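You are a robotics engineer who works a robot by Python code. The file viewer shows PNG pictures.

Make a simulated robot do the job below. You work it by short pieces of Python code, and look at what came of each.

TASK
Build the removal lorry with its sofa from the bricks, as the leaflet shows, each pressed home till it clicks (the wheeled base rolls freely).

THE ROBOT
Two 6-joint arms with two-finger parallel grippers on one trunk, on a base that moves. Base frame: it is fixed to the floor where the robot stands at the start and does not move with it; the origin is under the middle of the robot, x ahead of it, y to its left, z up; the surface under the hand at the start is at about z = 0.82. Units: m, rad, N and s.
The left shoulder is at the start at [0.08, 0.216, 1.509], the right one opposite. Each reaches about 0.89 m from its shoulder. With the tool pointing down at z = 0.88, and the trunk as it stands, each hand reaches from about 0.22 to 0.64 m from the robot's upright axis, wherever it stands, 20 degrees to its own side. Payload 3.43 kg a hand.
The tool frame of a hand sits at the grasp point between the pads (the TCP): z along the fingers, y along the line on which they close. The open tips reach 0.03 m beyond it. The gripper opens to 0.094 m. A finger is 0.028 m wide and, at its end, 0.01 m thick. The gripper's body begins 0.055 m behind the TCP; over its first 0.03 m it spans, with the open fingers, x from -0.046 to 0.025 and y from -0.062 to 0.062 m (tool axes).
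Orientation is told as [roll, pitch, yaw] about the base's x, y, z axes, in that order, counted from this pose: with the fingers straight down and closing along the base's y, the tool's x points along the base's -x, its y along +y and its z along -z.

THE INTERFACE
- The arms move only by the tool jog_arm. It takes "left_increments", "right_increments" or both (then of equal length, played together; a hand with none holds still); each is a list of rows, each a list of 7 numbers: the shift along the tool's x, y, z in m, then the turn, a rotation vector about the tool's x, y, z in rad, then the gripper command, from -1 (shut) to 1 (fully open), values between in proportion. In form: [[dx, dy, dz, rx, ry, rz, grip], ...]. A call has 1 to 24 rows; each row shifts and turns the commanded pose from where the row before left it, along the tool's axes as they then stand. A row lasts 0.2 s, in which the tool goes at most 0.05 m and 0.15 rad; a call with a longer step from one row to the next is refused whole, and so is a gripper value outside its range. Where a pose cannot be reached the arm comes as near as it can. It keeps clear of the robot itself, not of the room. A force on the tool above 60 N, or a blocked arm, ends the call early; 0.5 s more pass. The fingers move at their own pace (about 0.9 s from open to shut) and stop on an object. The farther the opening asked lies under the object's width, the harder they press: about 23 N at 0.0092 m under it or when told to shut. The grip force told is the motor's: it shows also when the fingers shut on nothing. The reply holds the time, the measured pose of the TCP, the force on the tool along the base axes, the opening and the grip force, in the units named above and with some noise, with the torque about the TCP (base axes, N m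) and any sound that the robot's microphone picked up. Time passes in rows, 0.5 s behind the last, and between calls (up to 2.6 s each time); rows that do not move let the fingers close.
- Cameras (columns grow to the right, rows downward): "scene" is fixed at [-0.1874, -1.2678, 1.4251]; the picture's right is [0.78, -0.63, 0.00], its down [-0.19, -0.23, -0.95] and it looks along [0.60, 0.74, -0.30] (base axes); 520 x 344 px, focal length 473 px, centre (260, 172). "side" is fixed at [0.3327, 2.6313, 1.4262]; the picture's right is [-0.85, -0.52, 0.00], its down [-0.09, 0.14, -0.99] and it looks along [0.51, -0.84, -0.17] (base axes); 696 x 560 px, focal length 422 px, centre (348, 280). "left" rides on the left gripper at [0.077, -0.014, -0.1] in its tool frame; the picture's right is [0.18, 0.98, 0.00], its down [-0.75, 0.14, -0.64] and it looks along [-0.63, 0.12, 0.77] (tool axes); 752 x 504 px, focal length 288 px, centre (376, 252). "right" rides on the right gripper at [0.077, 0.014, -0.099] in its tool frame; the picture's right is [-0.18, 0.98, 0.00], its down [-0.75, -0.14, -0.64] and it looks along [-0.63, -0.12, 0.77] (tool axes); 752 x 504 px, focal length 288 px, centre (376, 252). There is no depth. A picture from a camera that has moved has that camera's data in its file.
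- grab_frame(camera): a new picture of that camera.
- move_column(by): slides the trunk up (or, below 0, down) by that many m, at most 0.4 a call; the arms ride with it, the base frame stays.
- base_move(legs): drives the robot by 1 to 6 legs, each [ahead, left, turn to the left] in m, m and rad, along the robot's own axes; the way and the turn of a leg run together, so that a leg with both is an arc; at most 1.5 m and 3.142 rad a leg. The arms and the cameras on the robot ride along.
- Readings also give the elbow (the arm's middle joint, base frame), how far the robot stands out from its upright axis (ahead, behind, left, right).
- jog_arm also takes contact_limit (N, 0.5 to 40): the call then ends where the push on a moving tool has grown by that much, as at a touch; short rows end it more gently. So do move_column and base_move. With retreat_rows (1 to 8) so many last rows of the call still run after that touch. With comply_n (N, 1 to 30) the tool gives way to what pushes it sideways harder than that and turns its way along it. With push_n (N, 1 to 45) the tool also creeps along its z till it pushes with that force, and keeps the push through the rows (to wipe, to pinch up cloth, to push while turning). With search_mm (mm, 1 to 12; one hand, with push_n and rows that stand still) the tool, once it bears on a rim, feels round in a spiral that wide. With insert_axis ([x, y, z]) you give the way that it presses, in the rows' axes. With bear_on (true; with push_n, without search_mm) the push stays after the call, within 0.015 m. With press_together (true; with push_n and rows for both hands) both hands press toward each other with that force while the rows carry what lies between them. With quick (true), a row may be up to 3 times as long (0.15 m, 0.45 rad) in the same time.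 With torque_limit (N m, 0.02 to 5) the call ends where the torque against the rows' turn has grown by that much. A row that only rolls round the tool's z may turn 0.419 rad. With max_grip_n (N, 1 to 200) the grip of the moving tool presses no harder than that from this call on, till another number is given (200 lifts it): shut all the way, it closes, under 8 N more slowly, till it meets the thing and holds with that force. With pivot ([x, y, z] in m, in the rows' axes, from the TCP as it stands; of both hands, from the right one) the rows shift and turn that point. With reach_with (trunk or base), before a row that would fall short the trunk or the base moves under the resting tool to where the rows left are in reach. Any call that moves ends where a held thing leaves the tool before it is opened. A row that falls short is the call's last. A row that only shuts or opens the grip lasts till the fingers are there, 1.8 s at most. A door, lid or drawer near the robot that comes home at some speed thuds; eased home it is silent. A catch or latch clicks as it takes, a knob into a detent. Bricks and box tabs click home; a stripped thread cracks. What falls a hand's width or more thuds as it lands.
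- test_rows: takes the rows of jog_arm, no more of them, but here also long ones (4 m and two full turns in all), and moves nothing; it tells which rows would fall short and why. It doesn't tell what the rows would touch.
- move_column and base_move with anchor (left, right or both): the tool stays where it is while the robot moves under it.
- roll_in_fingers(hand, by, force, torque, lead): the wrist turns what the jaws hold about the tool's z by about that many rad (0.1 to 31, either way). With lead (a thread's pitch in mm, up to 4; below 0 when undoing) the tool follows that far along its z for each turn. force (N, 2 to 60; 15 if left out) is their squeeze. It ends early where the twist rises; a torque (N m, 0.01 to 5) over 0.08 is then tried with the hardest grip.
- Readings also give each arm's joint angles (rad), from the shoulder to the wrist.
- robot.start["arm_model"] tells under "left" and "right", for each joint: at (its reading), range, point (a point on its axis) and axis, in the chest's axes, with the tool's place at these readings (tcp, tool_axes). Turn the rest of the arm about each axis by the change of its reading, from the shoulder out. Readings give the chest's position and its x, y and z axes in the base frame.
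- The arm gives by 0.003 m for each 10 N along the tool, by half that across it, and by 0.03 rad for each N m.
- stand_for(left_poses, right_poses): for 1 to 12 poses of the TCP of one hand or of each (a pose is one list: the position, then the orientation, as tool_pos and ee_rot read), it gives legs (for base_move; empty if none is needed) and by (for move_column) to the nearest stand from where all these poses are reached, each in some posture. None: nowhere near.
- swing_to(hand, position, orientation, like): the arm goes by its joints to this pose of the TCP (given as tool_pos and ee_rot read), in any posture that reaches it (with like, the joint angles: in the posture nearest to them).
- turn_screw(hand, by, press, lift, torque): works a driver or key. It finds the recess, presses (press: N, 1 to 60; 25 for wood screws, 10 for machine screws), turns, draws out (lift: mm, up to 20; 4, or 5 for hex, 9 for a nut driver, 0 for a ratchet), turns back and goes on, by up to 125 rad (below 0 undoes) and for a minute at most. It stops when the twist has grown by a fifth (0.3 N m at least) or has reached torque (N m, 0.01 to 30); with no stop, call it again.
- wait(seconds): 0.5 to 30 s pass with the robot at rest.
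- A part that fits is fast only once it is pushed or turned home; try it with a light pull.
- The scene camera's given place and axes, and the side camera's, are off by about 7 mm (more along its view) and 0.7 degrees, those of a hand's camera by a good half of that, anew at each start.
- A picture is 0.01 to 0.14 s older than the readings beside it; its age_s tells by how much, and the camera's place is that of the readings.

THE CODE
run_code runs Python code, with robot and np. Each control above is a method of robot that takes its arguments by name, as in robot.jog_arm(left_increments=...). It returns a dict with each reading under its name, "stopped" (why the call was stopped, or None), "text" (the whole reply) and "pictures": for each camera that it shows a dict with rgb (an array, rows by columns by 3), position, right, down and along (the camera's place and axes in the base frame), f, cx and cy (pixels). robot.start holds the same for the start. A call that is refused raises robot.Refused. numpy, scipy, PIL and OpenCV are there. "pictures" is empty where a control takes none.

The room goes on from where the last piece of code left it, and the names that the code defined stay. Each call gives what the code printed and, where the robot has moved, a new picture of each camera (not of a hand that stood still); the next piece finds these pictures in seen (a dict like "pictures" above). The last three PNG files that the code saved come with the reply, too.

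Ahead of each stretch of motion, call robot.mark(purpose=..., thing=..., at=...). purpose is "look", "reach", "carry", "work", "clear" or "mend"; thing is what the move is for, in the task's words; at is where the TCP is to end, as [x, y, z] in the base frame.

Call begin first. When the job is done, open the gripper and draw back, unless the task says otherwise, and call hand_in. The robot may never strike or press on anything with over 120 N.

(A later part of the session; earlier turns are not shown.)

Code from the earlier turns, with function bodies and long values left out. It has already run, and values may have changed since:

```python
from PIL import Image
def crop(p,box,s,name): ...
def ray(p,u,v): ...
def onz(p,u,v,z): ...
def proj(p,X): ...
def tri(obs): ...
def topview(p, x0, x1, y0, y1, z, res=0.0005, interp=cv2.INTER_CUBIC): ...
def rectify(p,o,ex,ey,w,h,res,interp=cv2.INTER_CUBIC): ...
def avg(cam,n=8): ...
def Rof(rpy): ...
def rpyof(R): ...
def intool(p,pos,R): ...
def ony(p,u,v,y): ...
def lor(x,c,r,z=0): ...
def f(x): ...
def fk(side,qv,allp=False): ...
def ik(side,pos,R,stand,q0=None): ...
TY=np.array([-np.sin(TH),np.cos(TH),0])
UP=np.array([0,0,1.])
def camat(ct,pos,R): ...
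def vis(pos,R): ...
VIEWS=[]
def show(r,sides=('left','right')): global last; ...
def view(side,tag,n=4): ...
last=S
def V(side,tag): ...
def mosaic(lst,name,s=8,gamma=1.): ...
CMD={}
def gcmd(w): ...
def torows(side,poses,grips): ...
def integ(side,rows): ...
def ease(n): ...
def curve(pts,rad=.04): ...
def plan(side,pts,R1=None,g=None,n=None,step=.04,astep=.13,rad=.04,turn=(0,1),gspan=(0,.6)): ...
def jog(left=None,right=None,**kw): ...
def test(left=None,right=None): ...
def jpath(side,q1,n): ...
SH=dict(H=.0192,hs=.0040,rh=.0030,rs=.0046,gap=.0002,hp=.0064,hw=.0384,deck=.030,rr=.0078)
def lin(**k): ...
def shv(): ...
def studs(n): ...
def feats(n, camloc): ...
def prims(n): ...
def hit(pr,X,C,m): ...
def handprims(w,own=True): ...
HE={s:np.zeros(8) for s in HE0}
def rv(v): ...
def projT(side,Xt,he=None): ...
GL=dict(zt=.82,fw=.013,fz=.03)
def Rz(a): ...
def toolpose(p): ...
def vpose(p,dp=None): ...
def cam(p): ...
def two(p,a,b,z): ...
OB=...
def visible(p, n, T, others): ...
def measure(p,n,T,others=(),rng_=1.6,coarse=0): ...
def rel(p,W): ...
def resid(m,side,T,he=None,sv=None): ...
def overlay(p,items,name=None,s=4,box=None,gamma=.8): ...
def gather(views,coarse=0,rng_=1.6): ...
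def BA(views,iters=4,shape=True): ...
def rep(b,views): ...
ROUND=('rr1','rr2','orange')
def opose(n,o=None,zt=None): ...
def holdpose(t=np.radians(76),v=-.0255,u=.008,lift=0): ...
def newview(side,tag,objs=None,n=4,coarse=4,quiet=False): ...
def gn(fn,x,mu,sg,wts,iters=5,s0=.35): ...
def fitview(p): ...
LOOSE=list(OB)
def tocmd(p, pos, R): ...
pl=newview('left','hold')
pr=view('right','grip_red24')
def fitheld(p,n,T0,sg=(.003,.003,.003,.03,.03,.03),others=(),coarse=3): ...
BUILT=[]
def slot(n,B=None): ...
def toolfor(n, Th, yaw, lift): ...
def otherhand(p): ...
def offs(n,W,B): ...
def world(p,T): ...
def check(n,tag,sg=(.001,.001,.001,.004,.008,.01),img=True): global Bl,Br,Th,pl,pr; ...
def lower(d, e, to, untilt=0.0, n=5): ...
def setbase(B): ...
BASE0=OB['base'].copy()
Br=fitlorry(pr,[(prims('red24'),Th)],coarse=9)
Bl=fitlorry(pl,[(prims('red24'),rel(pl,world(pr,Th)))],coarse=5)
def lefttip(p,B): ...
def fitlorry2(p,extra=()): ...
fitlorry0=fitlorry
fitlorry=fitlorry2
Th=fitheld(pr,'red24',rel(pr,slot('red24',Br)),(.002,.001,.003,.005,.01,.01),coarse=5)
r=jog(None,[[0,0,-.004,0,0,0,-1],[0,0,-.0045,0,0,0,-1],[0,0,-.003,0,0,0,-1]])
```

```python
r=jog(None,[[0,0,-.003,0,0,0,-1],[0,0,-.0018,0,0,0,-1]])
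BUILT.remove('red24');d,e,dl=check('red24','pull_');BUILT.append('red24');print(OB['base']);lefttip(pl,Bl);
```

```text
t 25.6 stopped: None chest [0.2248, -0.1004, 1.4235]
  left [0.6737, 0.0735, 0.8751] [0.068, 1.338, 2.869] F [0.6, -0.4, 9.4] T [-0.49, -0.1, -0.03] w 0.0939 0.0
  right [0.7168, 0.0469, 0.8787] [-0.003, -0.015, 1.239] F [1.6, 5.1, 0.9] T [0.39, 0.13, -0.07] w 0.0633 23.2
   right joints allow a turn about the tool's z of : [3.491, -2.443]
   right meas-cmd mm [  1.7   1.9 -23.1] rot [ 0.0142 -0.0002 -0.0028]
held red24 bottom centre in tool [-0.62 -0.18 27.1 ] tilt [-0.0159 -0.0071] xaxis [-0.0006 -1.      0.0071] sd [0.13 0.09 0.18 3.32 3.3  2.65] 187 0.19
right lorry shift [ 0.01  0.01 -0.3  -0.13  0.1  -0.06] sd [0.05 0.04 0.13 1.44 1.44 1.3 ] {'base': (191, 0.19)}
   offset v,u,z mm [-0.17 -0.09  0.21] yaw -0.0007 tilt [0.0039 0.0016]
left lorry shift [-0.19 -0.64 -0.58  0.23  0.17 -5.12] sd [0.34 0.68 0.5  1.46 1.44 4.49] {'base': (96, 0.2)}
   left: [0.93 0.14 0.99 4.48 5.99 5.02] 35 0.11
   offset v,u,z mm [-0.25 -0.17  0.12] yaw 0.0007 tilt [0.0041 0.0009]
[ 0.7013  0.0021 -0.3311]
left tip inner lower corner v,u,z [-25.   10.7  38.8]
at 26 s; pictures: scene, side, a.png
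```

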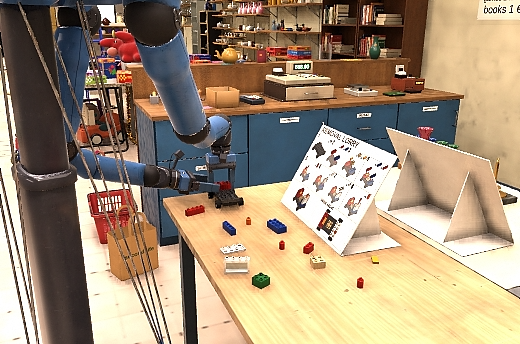

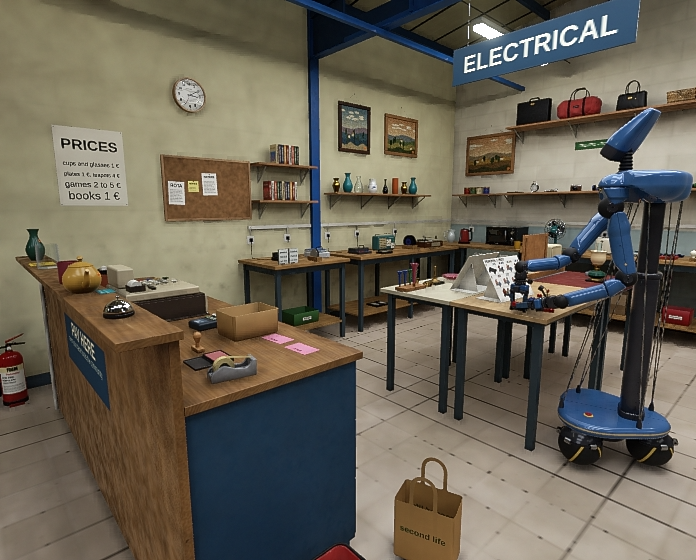

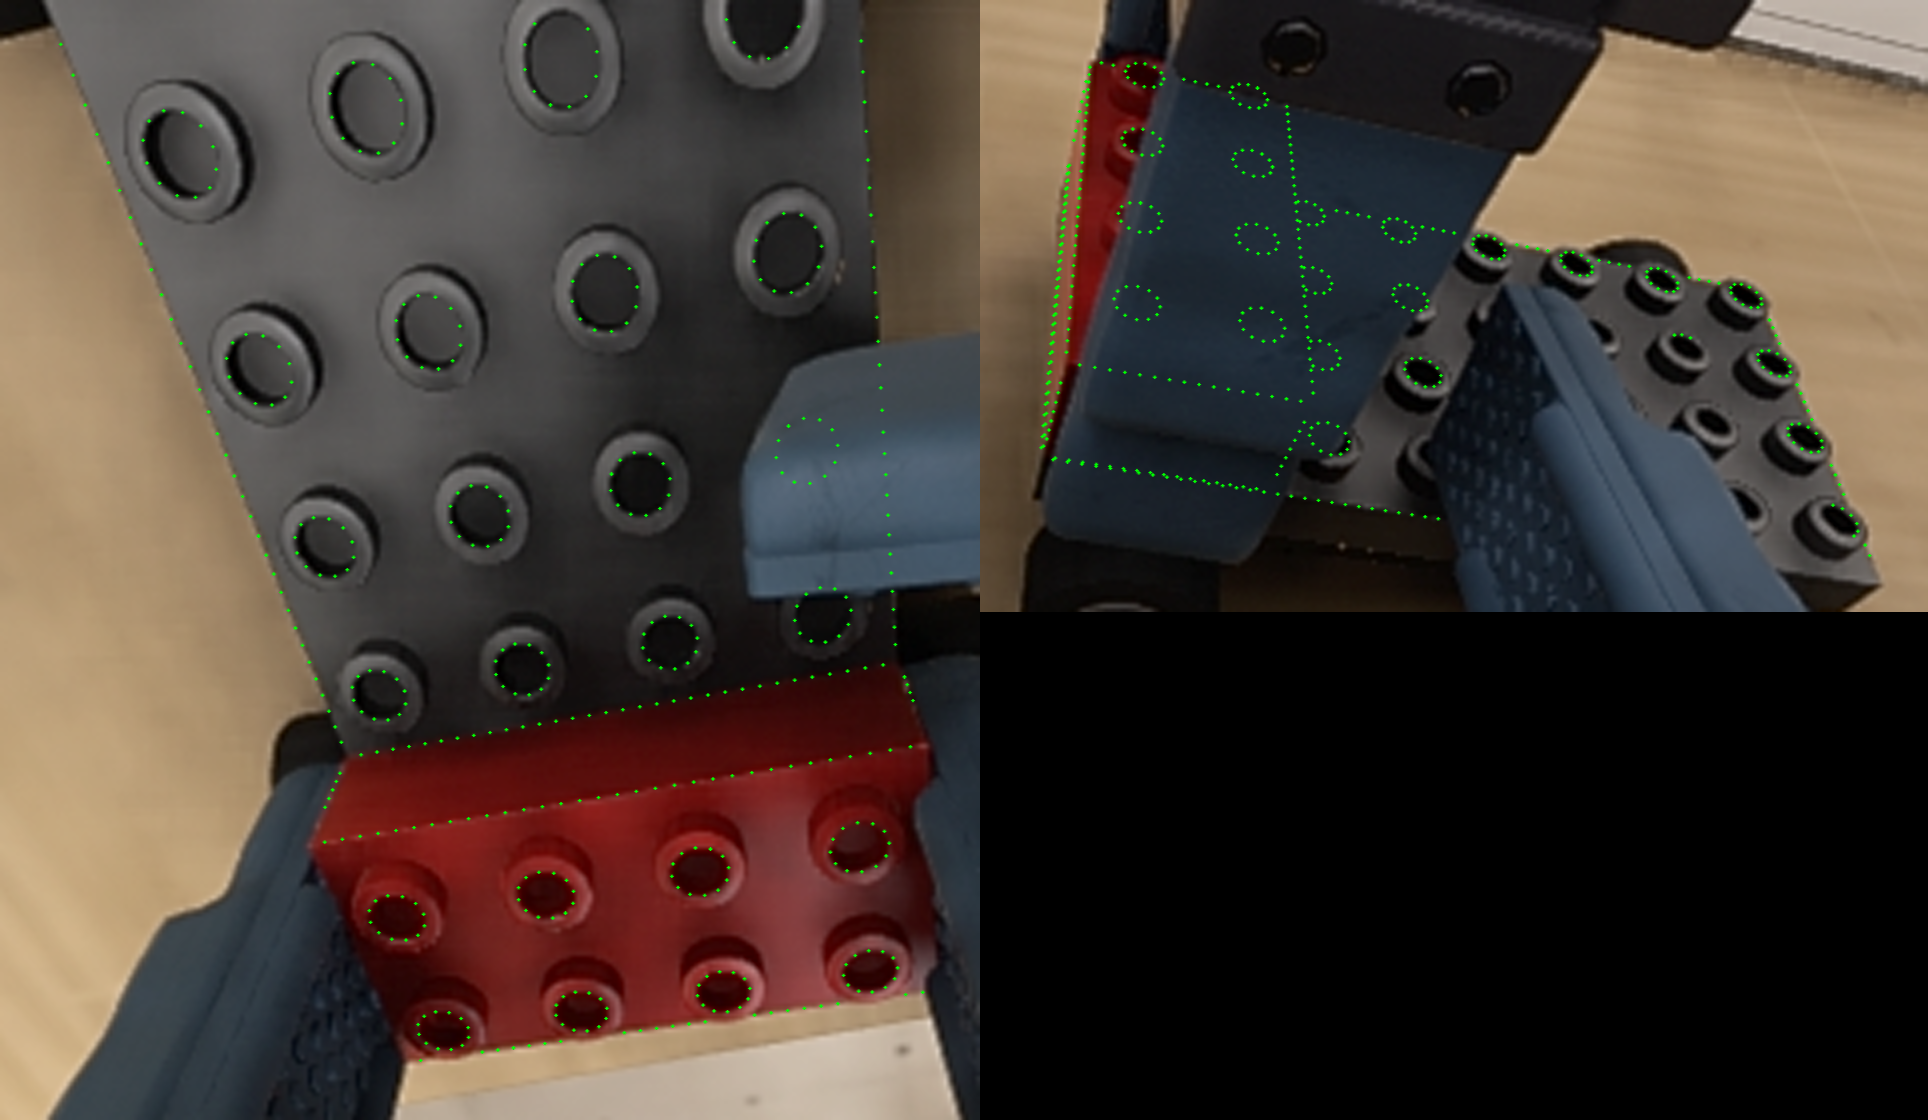

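```python
def syncz(k=.0005):
    c,R,g=CMD['right'];z=last['right_tool_pos'][2]-k*last['right_force'][2]-.0005
    CMD['right'][0]=c+R[:,2]*(z-c[2])/R[2,2]
syncz()
r=jog(None,plan('right',[CMD['right'][0]+TY*.002+UP*.002],n=2))
pr=view('right','pull2_red24');pr['objs']=[];vpose(pr);Th=fitheld(pr,'red24',Th,(.001,.001,.001,.005,.01,.01));offs('red24',world(pr,Th),fitlorry0(pr,names=['base']))
def pregrasp(n,yaw,h=.036,off=0.):
    o=OB[n];R=Rof([0,0,yaw]);return np.array([o[0],o[1],GL['zt']+GL['fz']+h])+R[:,0]*off,R
if r['right_force'][2]<-1.2:
    robot.mark(purpose='clear',thing='red 2x4 brick',at=[.717,.047,.879])
    r=jog(None,[[0,0,0,0,0,0,gcmd(.077)]])
    c0=CMD['right'][0];tp,tR=pregrasp('blue24',OB['blue24'][2]-np.pi/2)
    rr=plan('right',[[c0[0],c0[1],.948],[c0[0]-.008,c0[1]-.07,.948],[tp[0],tp[1]+.03,.92],tp],tR,turn=(.33,.95),rad=.04,astep=.14);print(len(rr))
    robot.mark(purpose='reach',thing='blue 2x4 brick',at=list(map(float,tp)))
    r=jog(None,rr);LOOSE.remove('base')
    pr=newview('right','pre_blue24');overlay(pr,[(n,rel(pr,opose(n))) for n in pr['m']],'a.png')
    pl=view('left','after_red24');pl['objs']=[];vpose(pl);Bl=fitlorry(pl);lefttip(pl,Bl);overlay(pl,[(k,rel(pl,slot(k,Bl))) for k in['base']+BUILT],'b.png',5)
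```

```text
t 26.3 stopped: None chest [0.2247, -0.0998, 1.4237]
  left [0.6738, 0.0734, 0.8751] [0.068, 1.338, 2.869] F [-0.5, 1.1, 10.3] T [-0.56, -0.09, -0.05] w 0.0939 0.1
  right [0.7167, 0.0467, 0.8787] [-0.007, -0.011, 1.236] F [1.9, 0.5, -2.1] T [0.38, -0.06, -0.01] w 0.0633 23.3
   right joints allow a turn about the tool's z of : [3.491, -2.443]
   right meas-cmd mm [ 0.8 -0.2 -1.1] rot [ 0.0092 -0.0027 -0.0058]
held red24 bottom centre in tool [-0.61 -0.16 27.06] tilt [-0.0153 -0.0073] xaxis [-0.0007 -1.      0.0073] sd [0.13 0.1  0.18 3.85 3.41 2.85] 186 0.18
right lorry shift [ 0.04 -0.27 -0.19 -0.28  0.04 -1.12] sd [0.05 0.04 0.13 1.45 1.44 1.33] {'base': (189, 0.19)}
   offset v,u,z mm [-0.17 -0.1   0.14] yaw -0.0011 tilt [0.0019 0.0038]
t 27.1 stopped: None chest [0.2244, -0.1001, 1.4238]
  left [0.6737, 0.0732, 0.8751] [0.063, 1.339, 2.865] F [0.6, -0.7, 9.7] T [-0.55, -0.06, 0.01] w 0.0939 0.0
  right [0.7158, 0.046, 0.8778] [-0.011, -0.002, 1.241] F [0.5, 0.1, 0.8] T [0.02, 0.05, 0.0] w 0.0771 0.0
   left_mean force : [-0.08, -0.16, 9.98]
   right_mean force : [1.21, 0.28, 0.17]
   right joints allow a turn about the tool's z of : [3.491, -2.443]
   right meas-cmd mm [-0.1 -0.9 -2. ] rot [-0.0006 -0.0035 -0.0008]
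18
t 31.4 stopped: None chest [0.2244, -0.1002, 1.4238]
  left [0.6736, 0.0732, 0.8751] [0.065, 1.337, 2.866] F [-0.6, -0.3, 10.1] T [-0.5, -0.08, 0.01] w 0.0939 0.1
  right [0.6901, -0.2807, 0.8828] [-0.001, 0.003, -0.182] F [0.3, 0.2, 1.2] T [0.0, 0.0, -0.02] w 0.0772 0.0
   right joints allow a turn about the tool's z of : [2.618, -3.142]
   right meas-cmd mm [ 0.2 -0.2 -0.5] rot [-0.0004  0.0031  0.0028]
right pre_blue24 [-0.8  0.8 -0.5 -0.4  0.9  1.5] {'blue24': (236, 0.18), 'tan': (24, 0.28), 'red12': (104, 0.12), 'rr1': (61, 0.52), 'orange': (51, 0.31)}
left lorry shift [-0.39 -1.04 -0.69  1.18  0.55 -2.92] sd [0.11 0.09 0.11 0.94 1.14 1.17] {'base': (211, 0.11), 'red24': (233, 0.18)}
left tip inner lower corner v,u,z [-24.9  10.8  38.8]
at 31 s; pictures: scene, right, side, a.png, b.png
```

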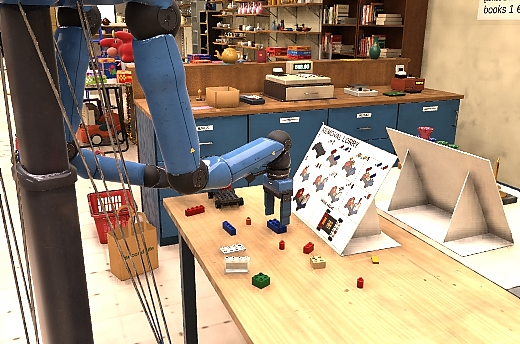

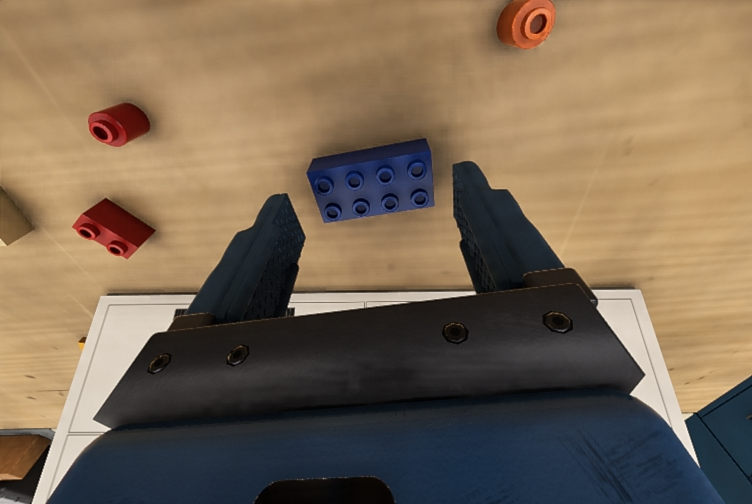

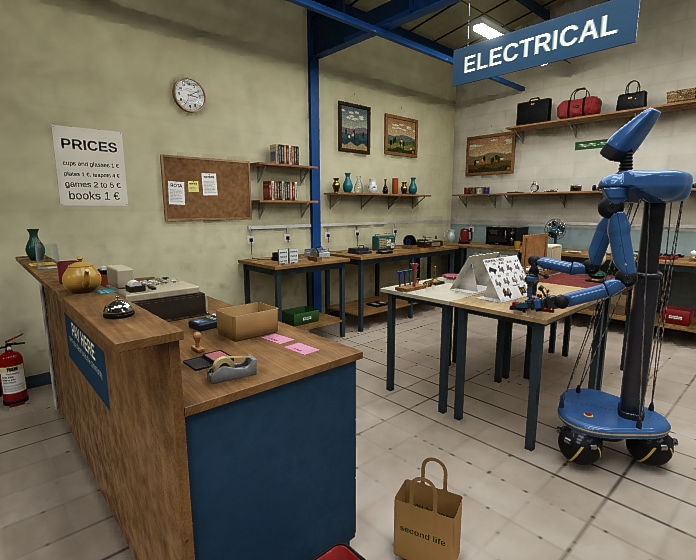

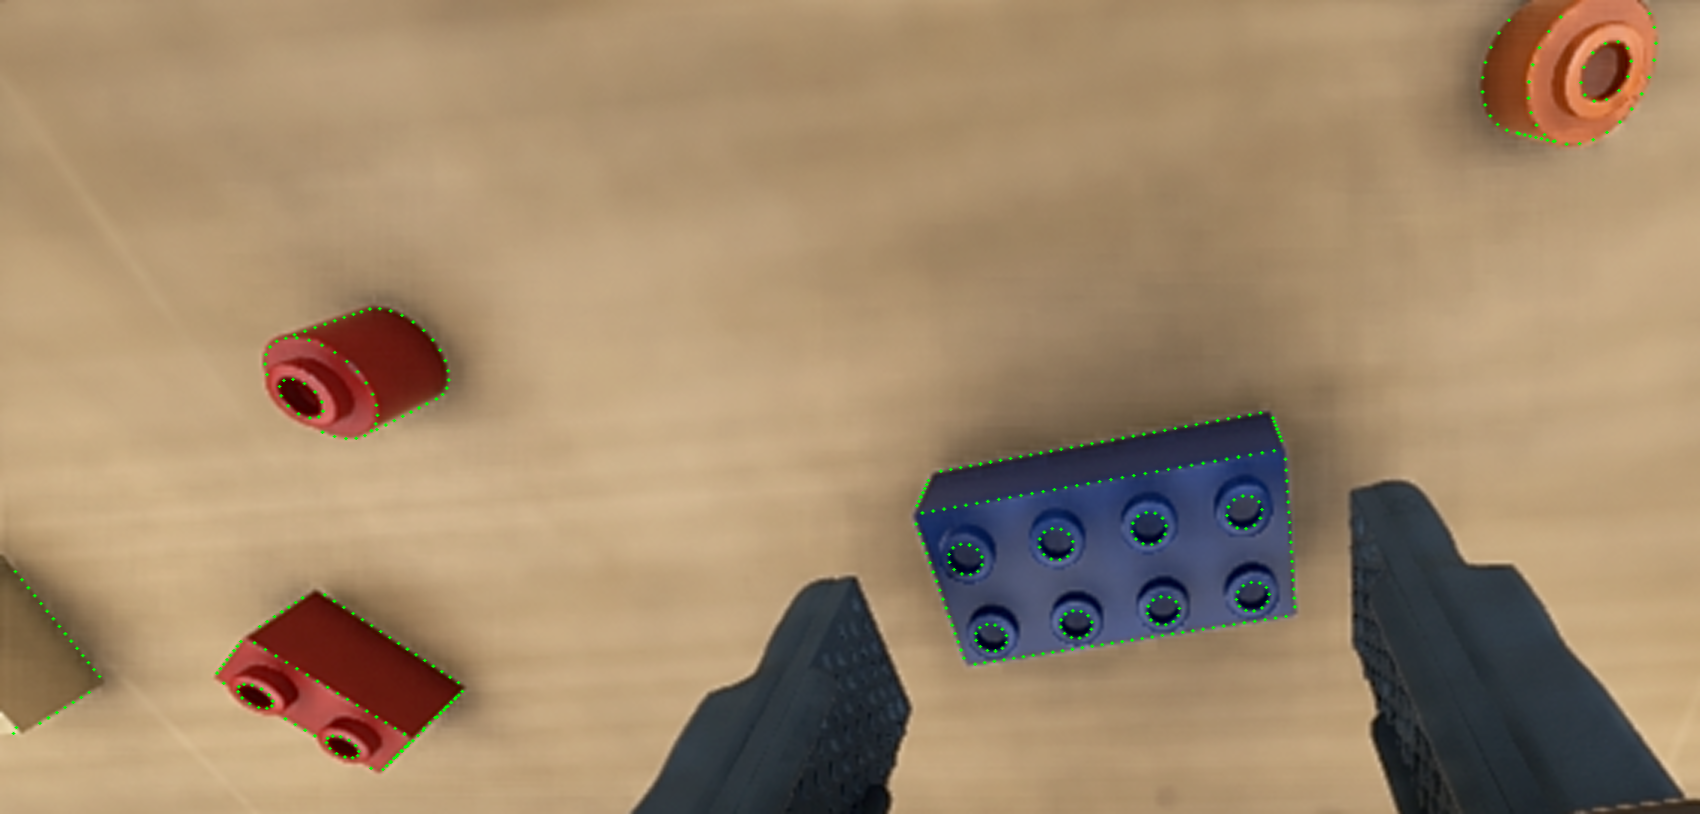

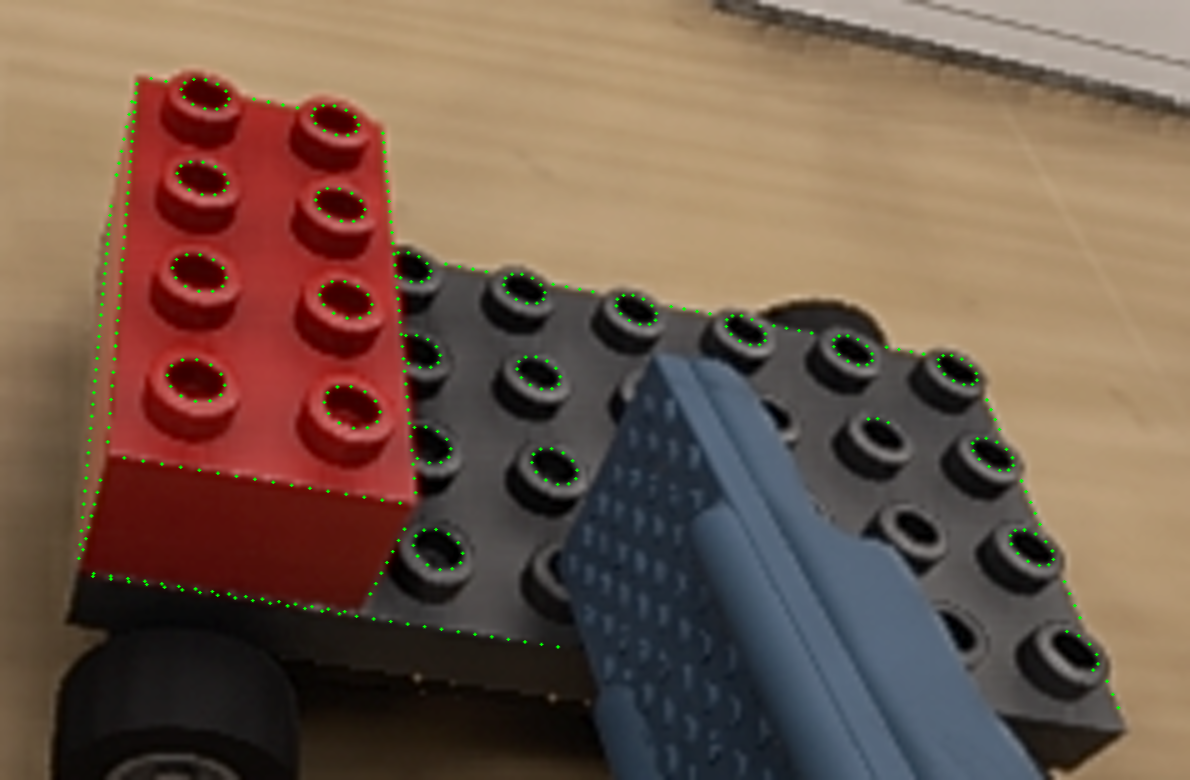

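```python
def reBA():
    global BASE0
    cur=OB['base'].copy();OB['base']=BASE0;vs=[p for p in VIEWS if p.get('m') and p['objs']]
    gather(vs,rng_=1.2);b=BA(vs);BASE0=OB['base'].copy();OB['base']=cur
    print('HE',(HE['right']*1e3).round(2),{k:round(float(v)*1e3,2) for k,v in {**SH,**GL}.items()})
def grasp(n,yaw,h,off=0.,thing='',**kw):
    global pr,Th,r
    tp,tR=pregrasp(n,yaw,h,off);gp,gR=tocmd(pr,tp,tR);print('delta',gp-CMD['right'][0])
    c=CMD['right'][0];rr=plan('right',[[gp[0],gp[1],c[2]-(c[2]-gp[2])*.35],gp],gR,n=5,turn=(0,.4),rad=.004);g=rr[-1][6];rr+=[[0,0,0,0,0,0,-1]]
    robot.mark(purpose='reach',thing=thing,at=list(map(float,gp)))
    r=jog(None,rr,**kw);pr=view('right','grip_'+n);vpose(pr);pr['objs']=[]
    Th=fitheld(pr,n,rel(pr,opose(n)),(.002,.002,.001,.005,.005,.03),coarse=5);LOOSE.remove(n)
reBA()
grasp('blue24',OB['blue24'][2]-np.pi/2,.007,thing='blue 2x4 brick')
if abs(r['right_grip_width']-.0634)<.002:
    YP=OB['base'][2]+np.pi/2;tp,tR=toolfor('blue24',Th,YP,.011);c0=CMD['right'][0]
    rr=plan('right',[[c0[0],c0[1],.915],[tp[0],tp[1],.925],tp],tR,turn=(.08,.88),rad=.04,astep=.14);print(len(rr))
    robot.mark(purpose='carry',thing='blue 2x4 brick (cab)',at=list(map(float,tp)))
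    r=jog(None,rr);d,e,dl=check('blue24','hover_')
```

```text
HE [-7.54  1.48  5.03  2.23  7.14  0.9   0.15  0.04] {'H': 18.7, 'hs': 4.38, 'rh': 2.89, 'rs': 4.6, 'gap': 0.27, 'hp': 5.78, 'hw': 38.51, 'deck': 31.91, 'rr': 7.64, 'zt': 818.36, 'fw': 13.38, 'fz': 28.95}
delta [ 0.0004 -0.0004 -0.028 ]
t 33.8 stopped: None chest [0.2243, -0.1002, 1.4238]
  left [0.6736, 0.0732, 0.8751] [0.065, 1.337, 2.866] F [-0.1, -0.2, 10.4] T [-0.52, -0.1, -0.02] w 0.0939 0.2
  right [0.6886, -0.2804, 0.8554] [0.003, -0.008, -0.19] F [0.0, 0.4, 0.3] T [-0.02, 0.0, 0.01] w 0.0631 22.8
   right joints allow a turn about the tool's z of : [2.618, -3.142]
   right meas-cmd mm [-1.8  0.5  0.1] rot [ 0.0002 -0.0044 -0.002 ]
held blue24 bottom centre in tool [-0.48 -0.28 36.57] tilt [-0.0039  0.002 ] xaxis [0.0054 1.     0.002 ] sd [0.12 0.1  0.19 3.98 2.97 2.79] 198 0.11
15
t 37.2 stopped: None chest [0.2246, -0.0998, 1.4243]
  left [0.6736, 0.0731, 0.8751] [0.061, 1.338, 2.867] F [0.6, 0.1, 9.1] T [-0.56, -0.11, -0.02] w 0.0939 0.1
  right [0.6849, -0.0452, 0.896] [-0.001, -0.004, 1.231] F [-0.9, -1.0, 0.7] T [0.01, -0.01, -0.05] w 0.0629 23.0
   right joints allow a turn about the tool's z of : [3.491, -2.269]
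   right meas-cmd mm [-0.4 -1.6 -2.3] rot [ 0.0034 -0.0023 -0.0033]
held blue24 bottom centre in tool [-0.11 -0.12 36.12] tilt [-0.0075  0.002 ] xaxis [0.0052 1.     0.0019] sd [0.11 0.08 0.19 3.34 3.63 2.58] 193 0.19
right lorry shift [-0.    0.01 -0.85 -0.22 -0.12 -0.16] sd [0.09 0.12 0.19 1.44 1.46 2.38] {'base': (181, 0.2), 'red24': (14, 0.2)}
   offset v,u,z mm [-0.65 -1.99 10.8 ] yaw -0.0009 tilt [-0.0031  0.0039]
left lorry shift [ 0.12 -1.39 -0.31  0.5   0.86  2.39] sd [0.14 0.1  0.15 1.12 1.27 1.4 ] {'base': (144, 0.19), 'red24': (231, 0.19)}
   left: [0.2  0.4  0.51 3.57 3.54 4.07] 127 0.17
   offset v,u,z mm [-0.84 -1.4   9.94] yaw -0.0026 tilt [-0.0037  0.0034]
at 37 s; pictures: scene, right, side, a.png
```

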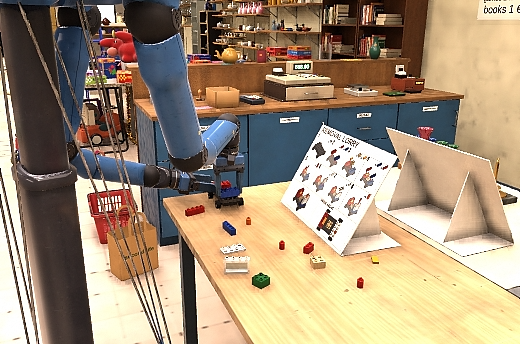

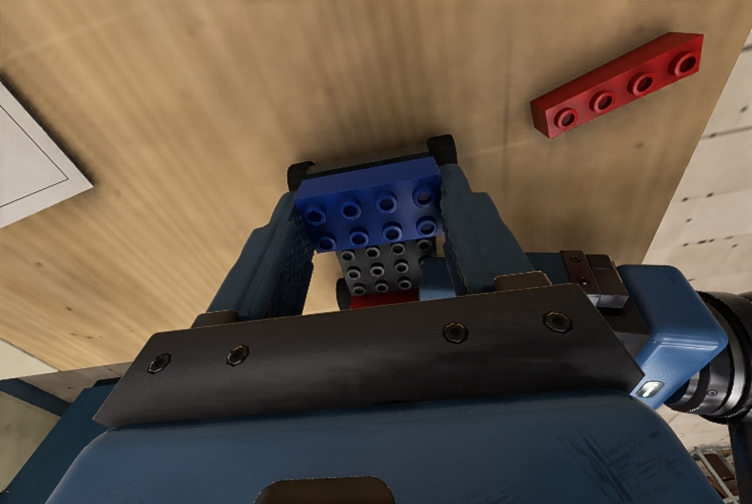

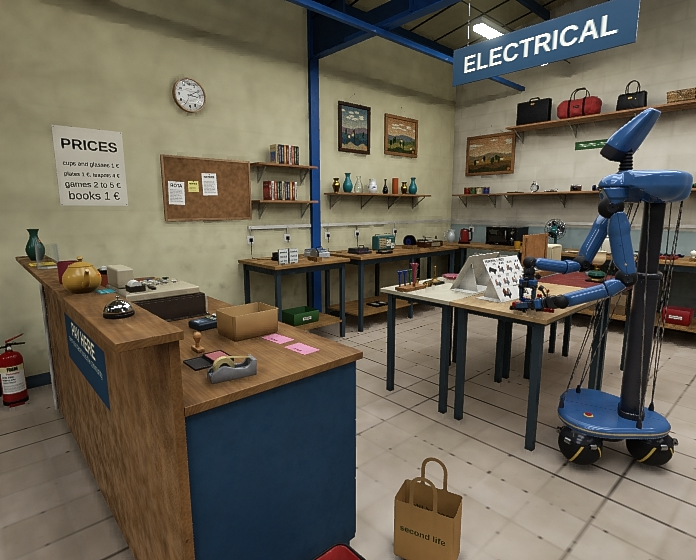

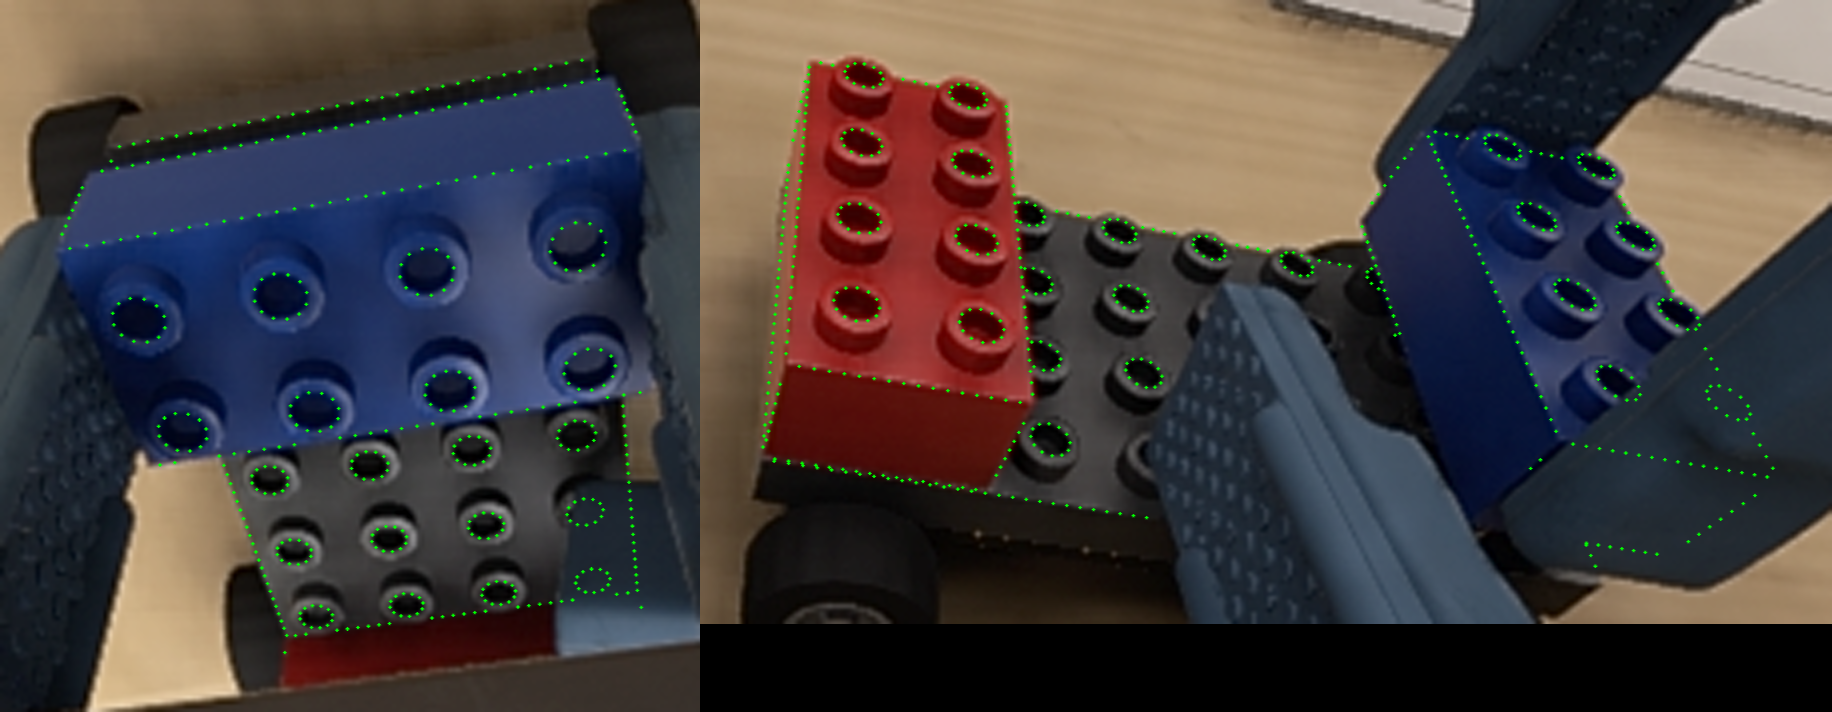

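```python
import io,contextlib
def joint(n,d0=None):
    global Br,Bl,Th
    s_=slot(n,Br);W=world(pr,Th);dl0=s_[1].T@(W[0]-s_[0]);Rl0=s_[1].T@W[1];B00={'right':Br,'left':Bl}
    def Bof(p,y):
        z=y[6:12] if p['side']=='right' else y[12:18];o,Rb=B00[p['side']]
        return o+z[:3]+UP*.04-rv(z[3:])@UP*.04,rv(z[3:])@Rb
    def Tof(p,k,y):
        s=slot(k,Bof(p,y))
        if k==n: s=(s[0]+s[1]@(dl0+y[:3]),s[1]@rv(y[3:6])@Rl0)
        return rel(p,s)
    y=np.zeros(18);names=['base']+[k for k in BUILT if k!=n]+[n]
    if d0 is not None:y[:3]=(d0-dl0)*.6
    for rg in(1.8,1.3,1.1):
        ms=[]
        for p in(pr,pl):
            Ts={k:Tof(p,k,y) for k in names};oh=([(a[0],a[1]-.0012,a[2]+.0012) if a[0]=='b' else a for a in p['oh'][0]],p['oh'][1])
            for k in names:
                m=measure(p,k,Ts[k],[oh]+[(prims(a),Ts[a]) for a in Ts if a!=k],rng_=rg)
                if m is not None and len(m['w'])>8: ms.append((p,k,m))
        y,sd,r_=gn(lambda y:np.concatenate([resid(m,p['side'],Tof(p,k,y)) for p,k,m in ms]),y,np.zeros(18),np.array([.002]*3+[.006,.004,1e-6 if n in ROUND else .01]+([.002]*3+[.0015,.0015,.01])*2),np.concatenate([m['w'] for _,_,m in ms]),iters=3)
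    Br,Bl=Bof(pr,y),Bof(pl,y);Th=Tof(pr,n,y)
    print('joint',[(p['side'][0],k,len(m['w']),round(float(np.median(abs(resid(m,p['side'],Tof(p,k,y))))),2)) for p,k,m in ms],'sd',(sd[:6]*1e3).round(2))
    d,e=offs(n,world(pr,Th),Br);return d,e,Tof(pl,n,y)
check0=check
def check(n,tag,img=True,verbose=False,**kw):
    with contextlib.redirect_stdout(io.StringIO()) as f_: d,e,dl=check0(n,tag,img=False,**kw)
    if verbose: print(f_.getvalue())
    print('right only',(d*1e3).round(2),'left',None if dl is None else (dl*1e3).round(2))
    d,e,Tl=joint(n,dl);setbase(Br);print('   in tool',(Th[0]*1e3).round(2),Th[1][:2,2].round(4),'base',OB['base']);lefttip(pl,Bl)
    if img:
        ks=['base']+[k for k in BUILT if k!=n]
        a=overlay(pr,[(n,Th)]+[(k,rel(pr,slot(k,Br))) for k in ks],None,3);b=overlay(pl,[(n,Tl)]+[(k,rel(pl,slot(k,Bl))) for k in ks],None,3)
        H=max(a.shape[0],b.shape[0]);Image.fromarray(np.hstack([np.pad(i,((0,H-i.shape[0]),(0,0),(0,0))) for i in(a,b)])).save('a.png')
    return d,e
d,e,_=joint('blue24',dl)
rr,pe=lower(d,e,.002,0.)
robot.mark(purpose='work',thing='press the blue 2x4 brick home',at=list(map(float,pe-[0,0,.002])))
r=jog(None,rr,contact_limit=8)
d,e=check('blue24','touch_')
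if np.hypot(*d[:2])<.0005 and abs(e)<.012:
    r=jog(None,[[0,0,0,0,0,0,-1]]*5,push_n=30);d,e=check('blue24','pressed_')
```

```text
joint [('r', 'base', 184, 0.19), ('r', 'red24', 16, 0.1), ('r', 'blue24', 196, 0.29), ('l', 'base', 141, 0.11), ('l', 'red24', 231, 0.19), ('l', 'blue24', 115, 0.13)] sd [0.13 0.09 0.11 3.   2.38 2.37]
   offset v,u,z mm [-0.71 -1.56  9.97] yaw -0.003 tilt [-0.0031  0.0055]
t 38.7 stopped: None chest [0.2242, -0.0995, 1.4243]
  left [0.6735, 0.0734, 0.8752] [0.061, 1.338, 2.867] F [0.6, 0.5, 9.4] T [-0.5, -0.08, 0.0] w 0.0939 0.1
  right [0.687, -0.0432, 0.8913] [0.002, 0.0, 1.236] F [-1.2, -0.6, 1.5] T [0.04, 0.06, -0.09] w 0.0629 22.6
   right joints allow a turn about the tool's z of : [3.491, -2.269]
   right meas-cmd mm [ 0.5 -0.8  0.9] rot [ 0.0007  0.0019 -0.0013]
right only [ 0.   -0.56  4.45] left [-0.24  0.07  3.68]
joint [('r', 'base', 182, 0.2), ('r', 'blue24', 190, 0.3), ('l', 'base', 132, 0.11), ('l', 'red24', 226, 0.15), ('l', 'blue24', 108, 0.11)] sd [0.14 0.09 0.1  3.13 2.5  2.58]
   offset v,u,z mm [-0.01 -0.13  3.66] yaw 0.0053 tilt [0.0007 0.0087]
   in tool [-0.3  -0.12 36.59] [-0.0112  0.0014] base [ 0.7021  0.003  -0.3346]
left tip inner lower corner v,u,z [-25.   10.3  38.7]
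t 40.0 stopped: None chest [0.2203, -0.1007, 1.4229]
  left [0.6724, 0.0725, 0.8754] [0.047, 1.339, 2.851] F [1.4, 0.1, 6.9] T [-0.43, -0.04, 0.01] w 0.0939 0.0
  right [0.6874, -0.0412, 0.8867] [0.002, -0.006, 1.235] F [-3.7, 0.7, 30.2] T [-0.09, 0.38, -0.09] w 0.0629 22.3
   left_mean force : [0.32, 0.23, 7.91]
   right_mean force : [-2.17, 0.63, 20.18]
   right joints allow a turn about the tool's z of : [3.491, -2.269]
   heard : click
   right meas-cmd mm [ 0.9  1.2 -3.7] rot [ 0.0063 -0.0001 -0.0023]
right only [ 0.09 -0.46  0.65] left [ 0.03 -0.11 -0.11]
joint [('r', 'base', 159, 0.11), ('r', 'blue24', 186, 0.29), ('l', 'base', 156, 0.11), ('l', 'red24', 231, 0.2), ('l', 'blue24', 94, 0.2)] sd [0.14 0.1  0.11 3.28 2.85 3.01]
   offset v,u,z mm [-0.03 -0.1   0.1 ] yaw 0.0035 tilt [0.0009 0.0081]
   in tool [-0.02 -0.11 36.28] [-0.0142  0.0014] base [ 0.7036  0.0054 -0.3324]
left tip inner lower corner v,u,z [-26.6   6.9  38.6]
at 40 s; pictures: scene, right, side, a.png
```

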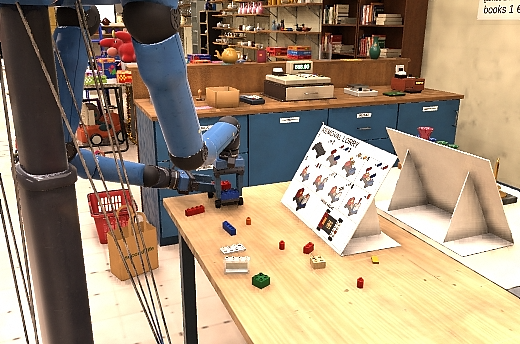

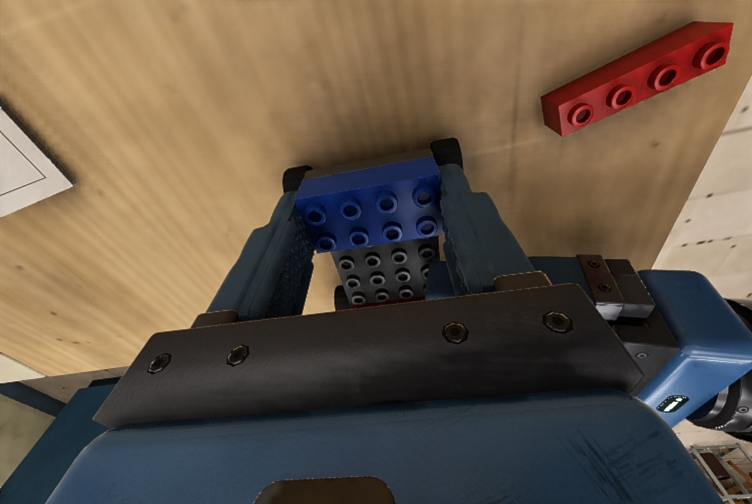

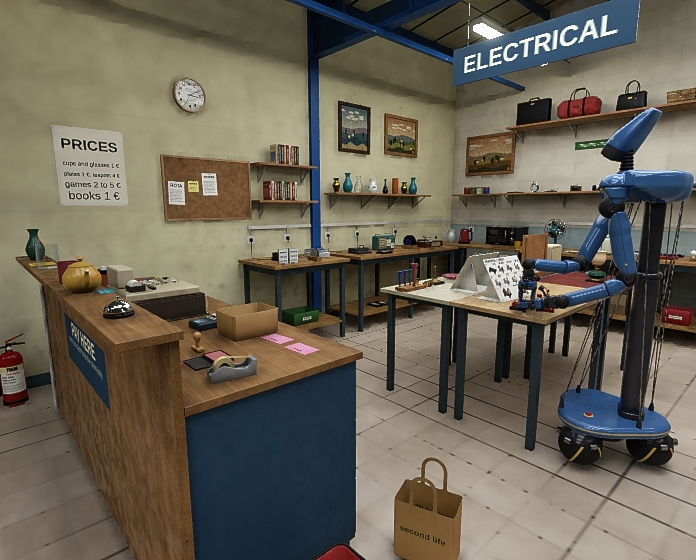

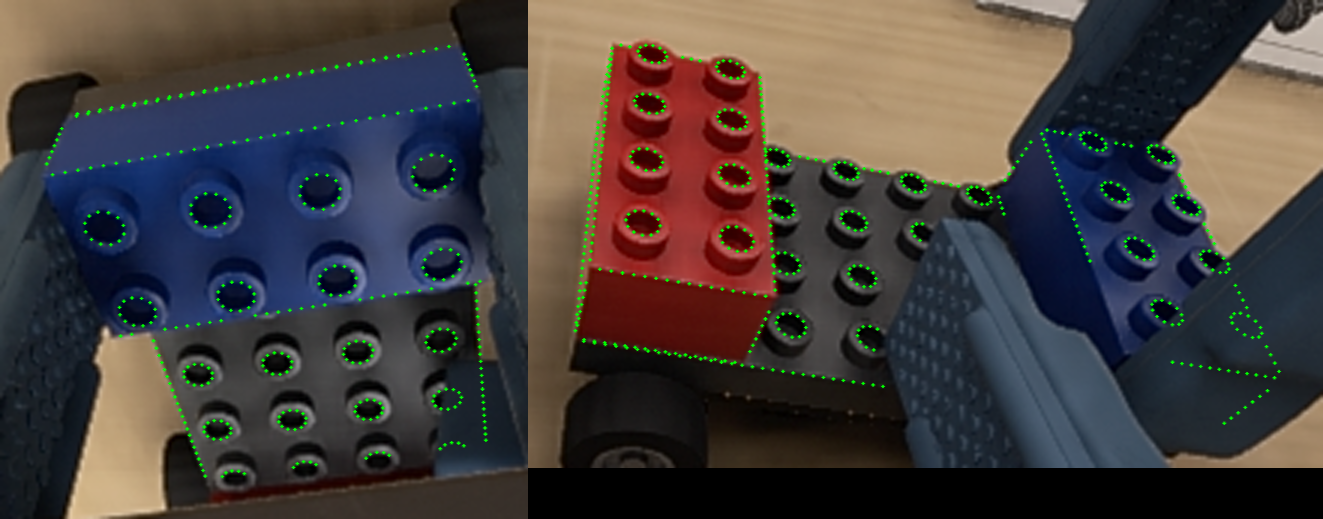

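```python
BUILT.append('blue24')
def pull(n,thing,want=2.,k=.00048,extra=0.):
    global r,d,e
    F=last['right_force'][2];syncz();L=k*(F+want)+extra
    robot.mark(purpose='work',thing='light pull on the '+thing,at=list(map(float,last['right_tool_pos'])))
    r=jog(None,[[0,0,-L*a,0,0,0,-1] for a in((.35,.45,.2) if L>.006 else(.6,.4))]);d,e=check(n,'pull_');return r['right_force'][2]
def release(thing,w):
    global r
    robot.mark(purpose='clear',thing=thing,at=list(map(float,last['right_tool_pos'])))
    r=jog(None,[[0,0,0,0,0,0,gcmd(w)]]);syncz(0)
def lookleft(tag):
    global pl,Bl
    pl=view('left',tag);pl['objs']=[];vpose(pl);Bl=fitlorry(pl);lefttip(pl,Bl);overlay(pl,[(k,rel(pl,slot(k,Bl))) for k in['base']+BUILT],'b.png',4)
def goover(n,yaw,via,w,thing,turn=(.15,.9),off=0.,h=.036,gspan=(.2,1)):
    global r,pr
    tp,tR=pregrasp(n,yaw,h,off);rr=plan('right',list(via)+[[tp[0],tp[1],tp[2]+.03],tp],tR,g=gcmd(w),turn=turn,rad=.045,astep=.14,step=.045,gspan=gspan);print('rows',len(rr))
    robot.mark(purpose='reach',thing=thing,at=list(map(float,tp)))
    r=jog(None,rr[:24])
    if len(rr)>24 and not r['stopped']: r=jog(None,rr[24:])
    pr=newview('right','pre_'+n);overlay(pr,[(k,rel(pr,opose(k))) for k in pr['m']],'c.png',2.5)
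F=pull('blue24','blue 2x4 brick')
if F<-1 and d[2]<.0006:
    release('blue 2x4 brick',.075);c0=CMD['right'][0]
    goover('tan',OB['tan'][2]-np.pi/2,[[c0[0],c0[1],.94]],.048,'tan 2x2 brick');lookleft('after_blue24')
```

```text
t 40.9 stopped: None chest [0.2251, -0.1002, 1.4231]
  left [0.6733, 0.072, 0.8751] [0.069, 1.338, 2.867] F [0.5, -0.1, 10.4] T [-0.55, -0.08, -0.01] w 0.0939 0.1
  right [0.6866, -0.0428, 0.8869] [0.004, -0.006, 1.237] F [-1.1, 0.1, -4.1] T [-0.07, -0.06, 0.12] w 0.0629 22.2
   right joints allow a turn about the tool's z of : [3.491, -2.269]
   right meas-cmd mm [ 0.1 -0.4  0.3] rot [ 0.007   0.0018 -0.0003]
right only [ 0.02 -0.4   0.55] left None
joint [('r', 'base', 163, 0.12), ('r', 'blue24', 188, 0.29), ('l', 'base', 131, 0.1), ('l', 'red24', 234, 0.19), ('l', 'blue24', 95, 0.18)] sd [0.14 0.1  0.11 3.24 2.78 2.92]
   offset v,u,z mm [-0.03 -0.09  0.03] yaw 0.0021 tilt [0.0036 0.0062]
   in tool [-0.07 -0.11 36.3 ] [-0.0126  0.0005] base [ 0.7017  0.0028 -0.3285]
left tip inner lower corner v,u,z [-24.6  10.7  38.6]
t 42.6 stopped: None chest [0.2248, -0.1004, 1.4239]
  left [0.673, 0.0721, 0.8751] [0.065, 1.338, 2.868] F [0.1, 0.2, 10.0] T [-0.54, -0.1, -0.01] w 0.0939 0.1
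  right [0.6862, -0.0428, 0.8872] [0.004, -0.006, 1.239] F [0.1, 0.5, 0.2] T [0.03, 0.02, 0.02] w 0.0751 0.0
   left_mean force : [-0.11, -0.37, 9.57]
   right_mean force : [0.69, -0.1, -0.5]
   right joints allow a turn about the tool's z of : [3.491, -2.269]
   right meas-cmd mm [-0.3 -0.4  0.6] rot [0.007  0.0018 0.0017]
rows 20
t 47.2 stopped: None chest [0.2248, -0.1006, 1.4239]
  left [0.673, 0.072, 0.8751] [0.065, 1.338, 2.868] F [-1.1, 0.1, 9.5] T [-0.47, -0.07, -0.02] w 0.0939 0.1
  right [0.6231, -0.5142, 0.885] [0.003, 0.001, -0.463] F [-0.8, 0.7, 0.5] T [0.01, -0.02, 0.05] w 0.048 0.2
   right joints allow a turn about the tool's z of : [2.967, -2.793]
   right meas-cmd mm [-0.8  0.3  1.7] rot [ 0.0031 -0.0004 -0.0045]
right pre_tan [ 0.6  0.4  0.8 -0.2  0.2  0.7] {'tan': (162, 0.21), 'red12': (92, 0.1)}
left lorry shift [ 0.21 -1.48 -0.41  0.62 -0.11  1.96] sd [0.08 0.08 0.08 0.95 1.04 1.06] {'base': (129, 0.1), 'red24': (232, 0.2), 'blue24': (174, 0.19)}
left tip inner lower corner v,u,z [-25.1  10.8  38.7]
at 47 s; pictures: scene, right, side, a.png, c.png, b.png
```

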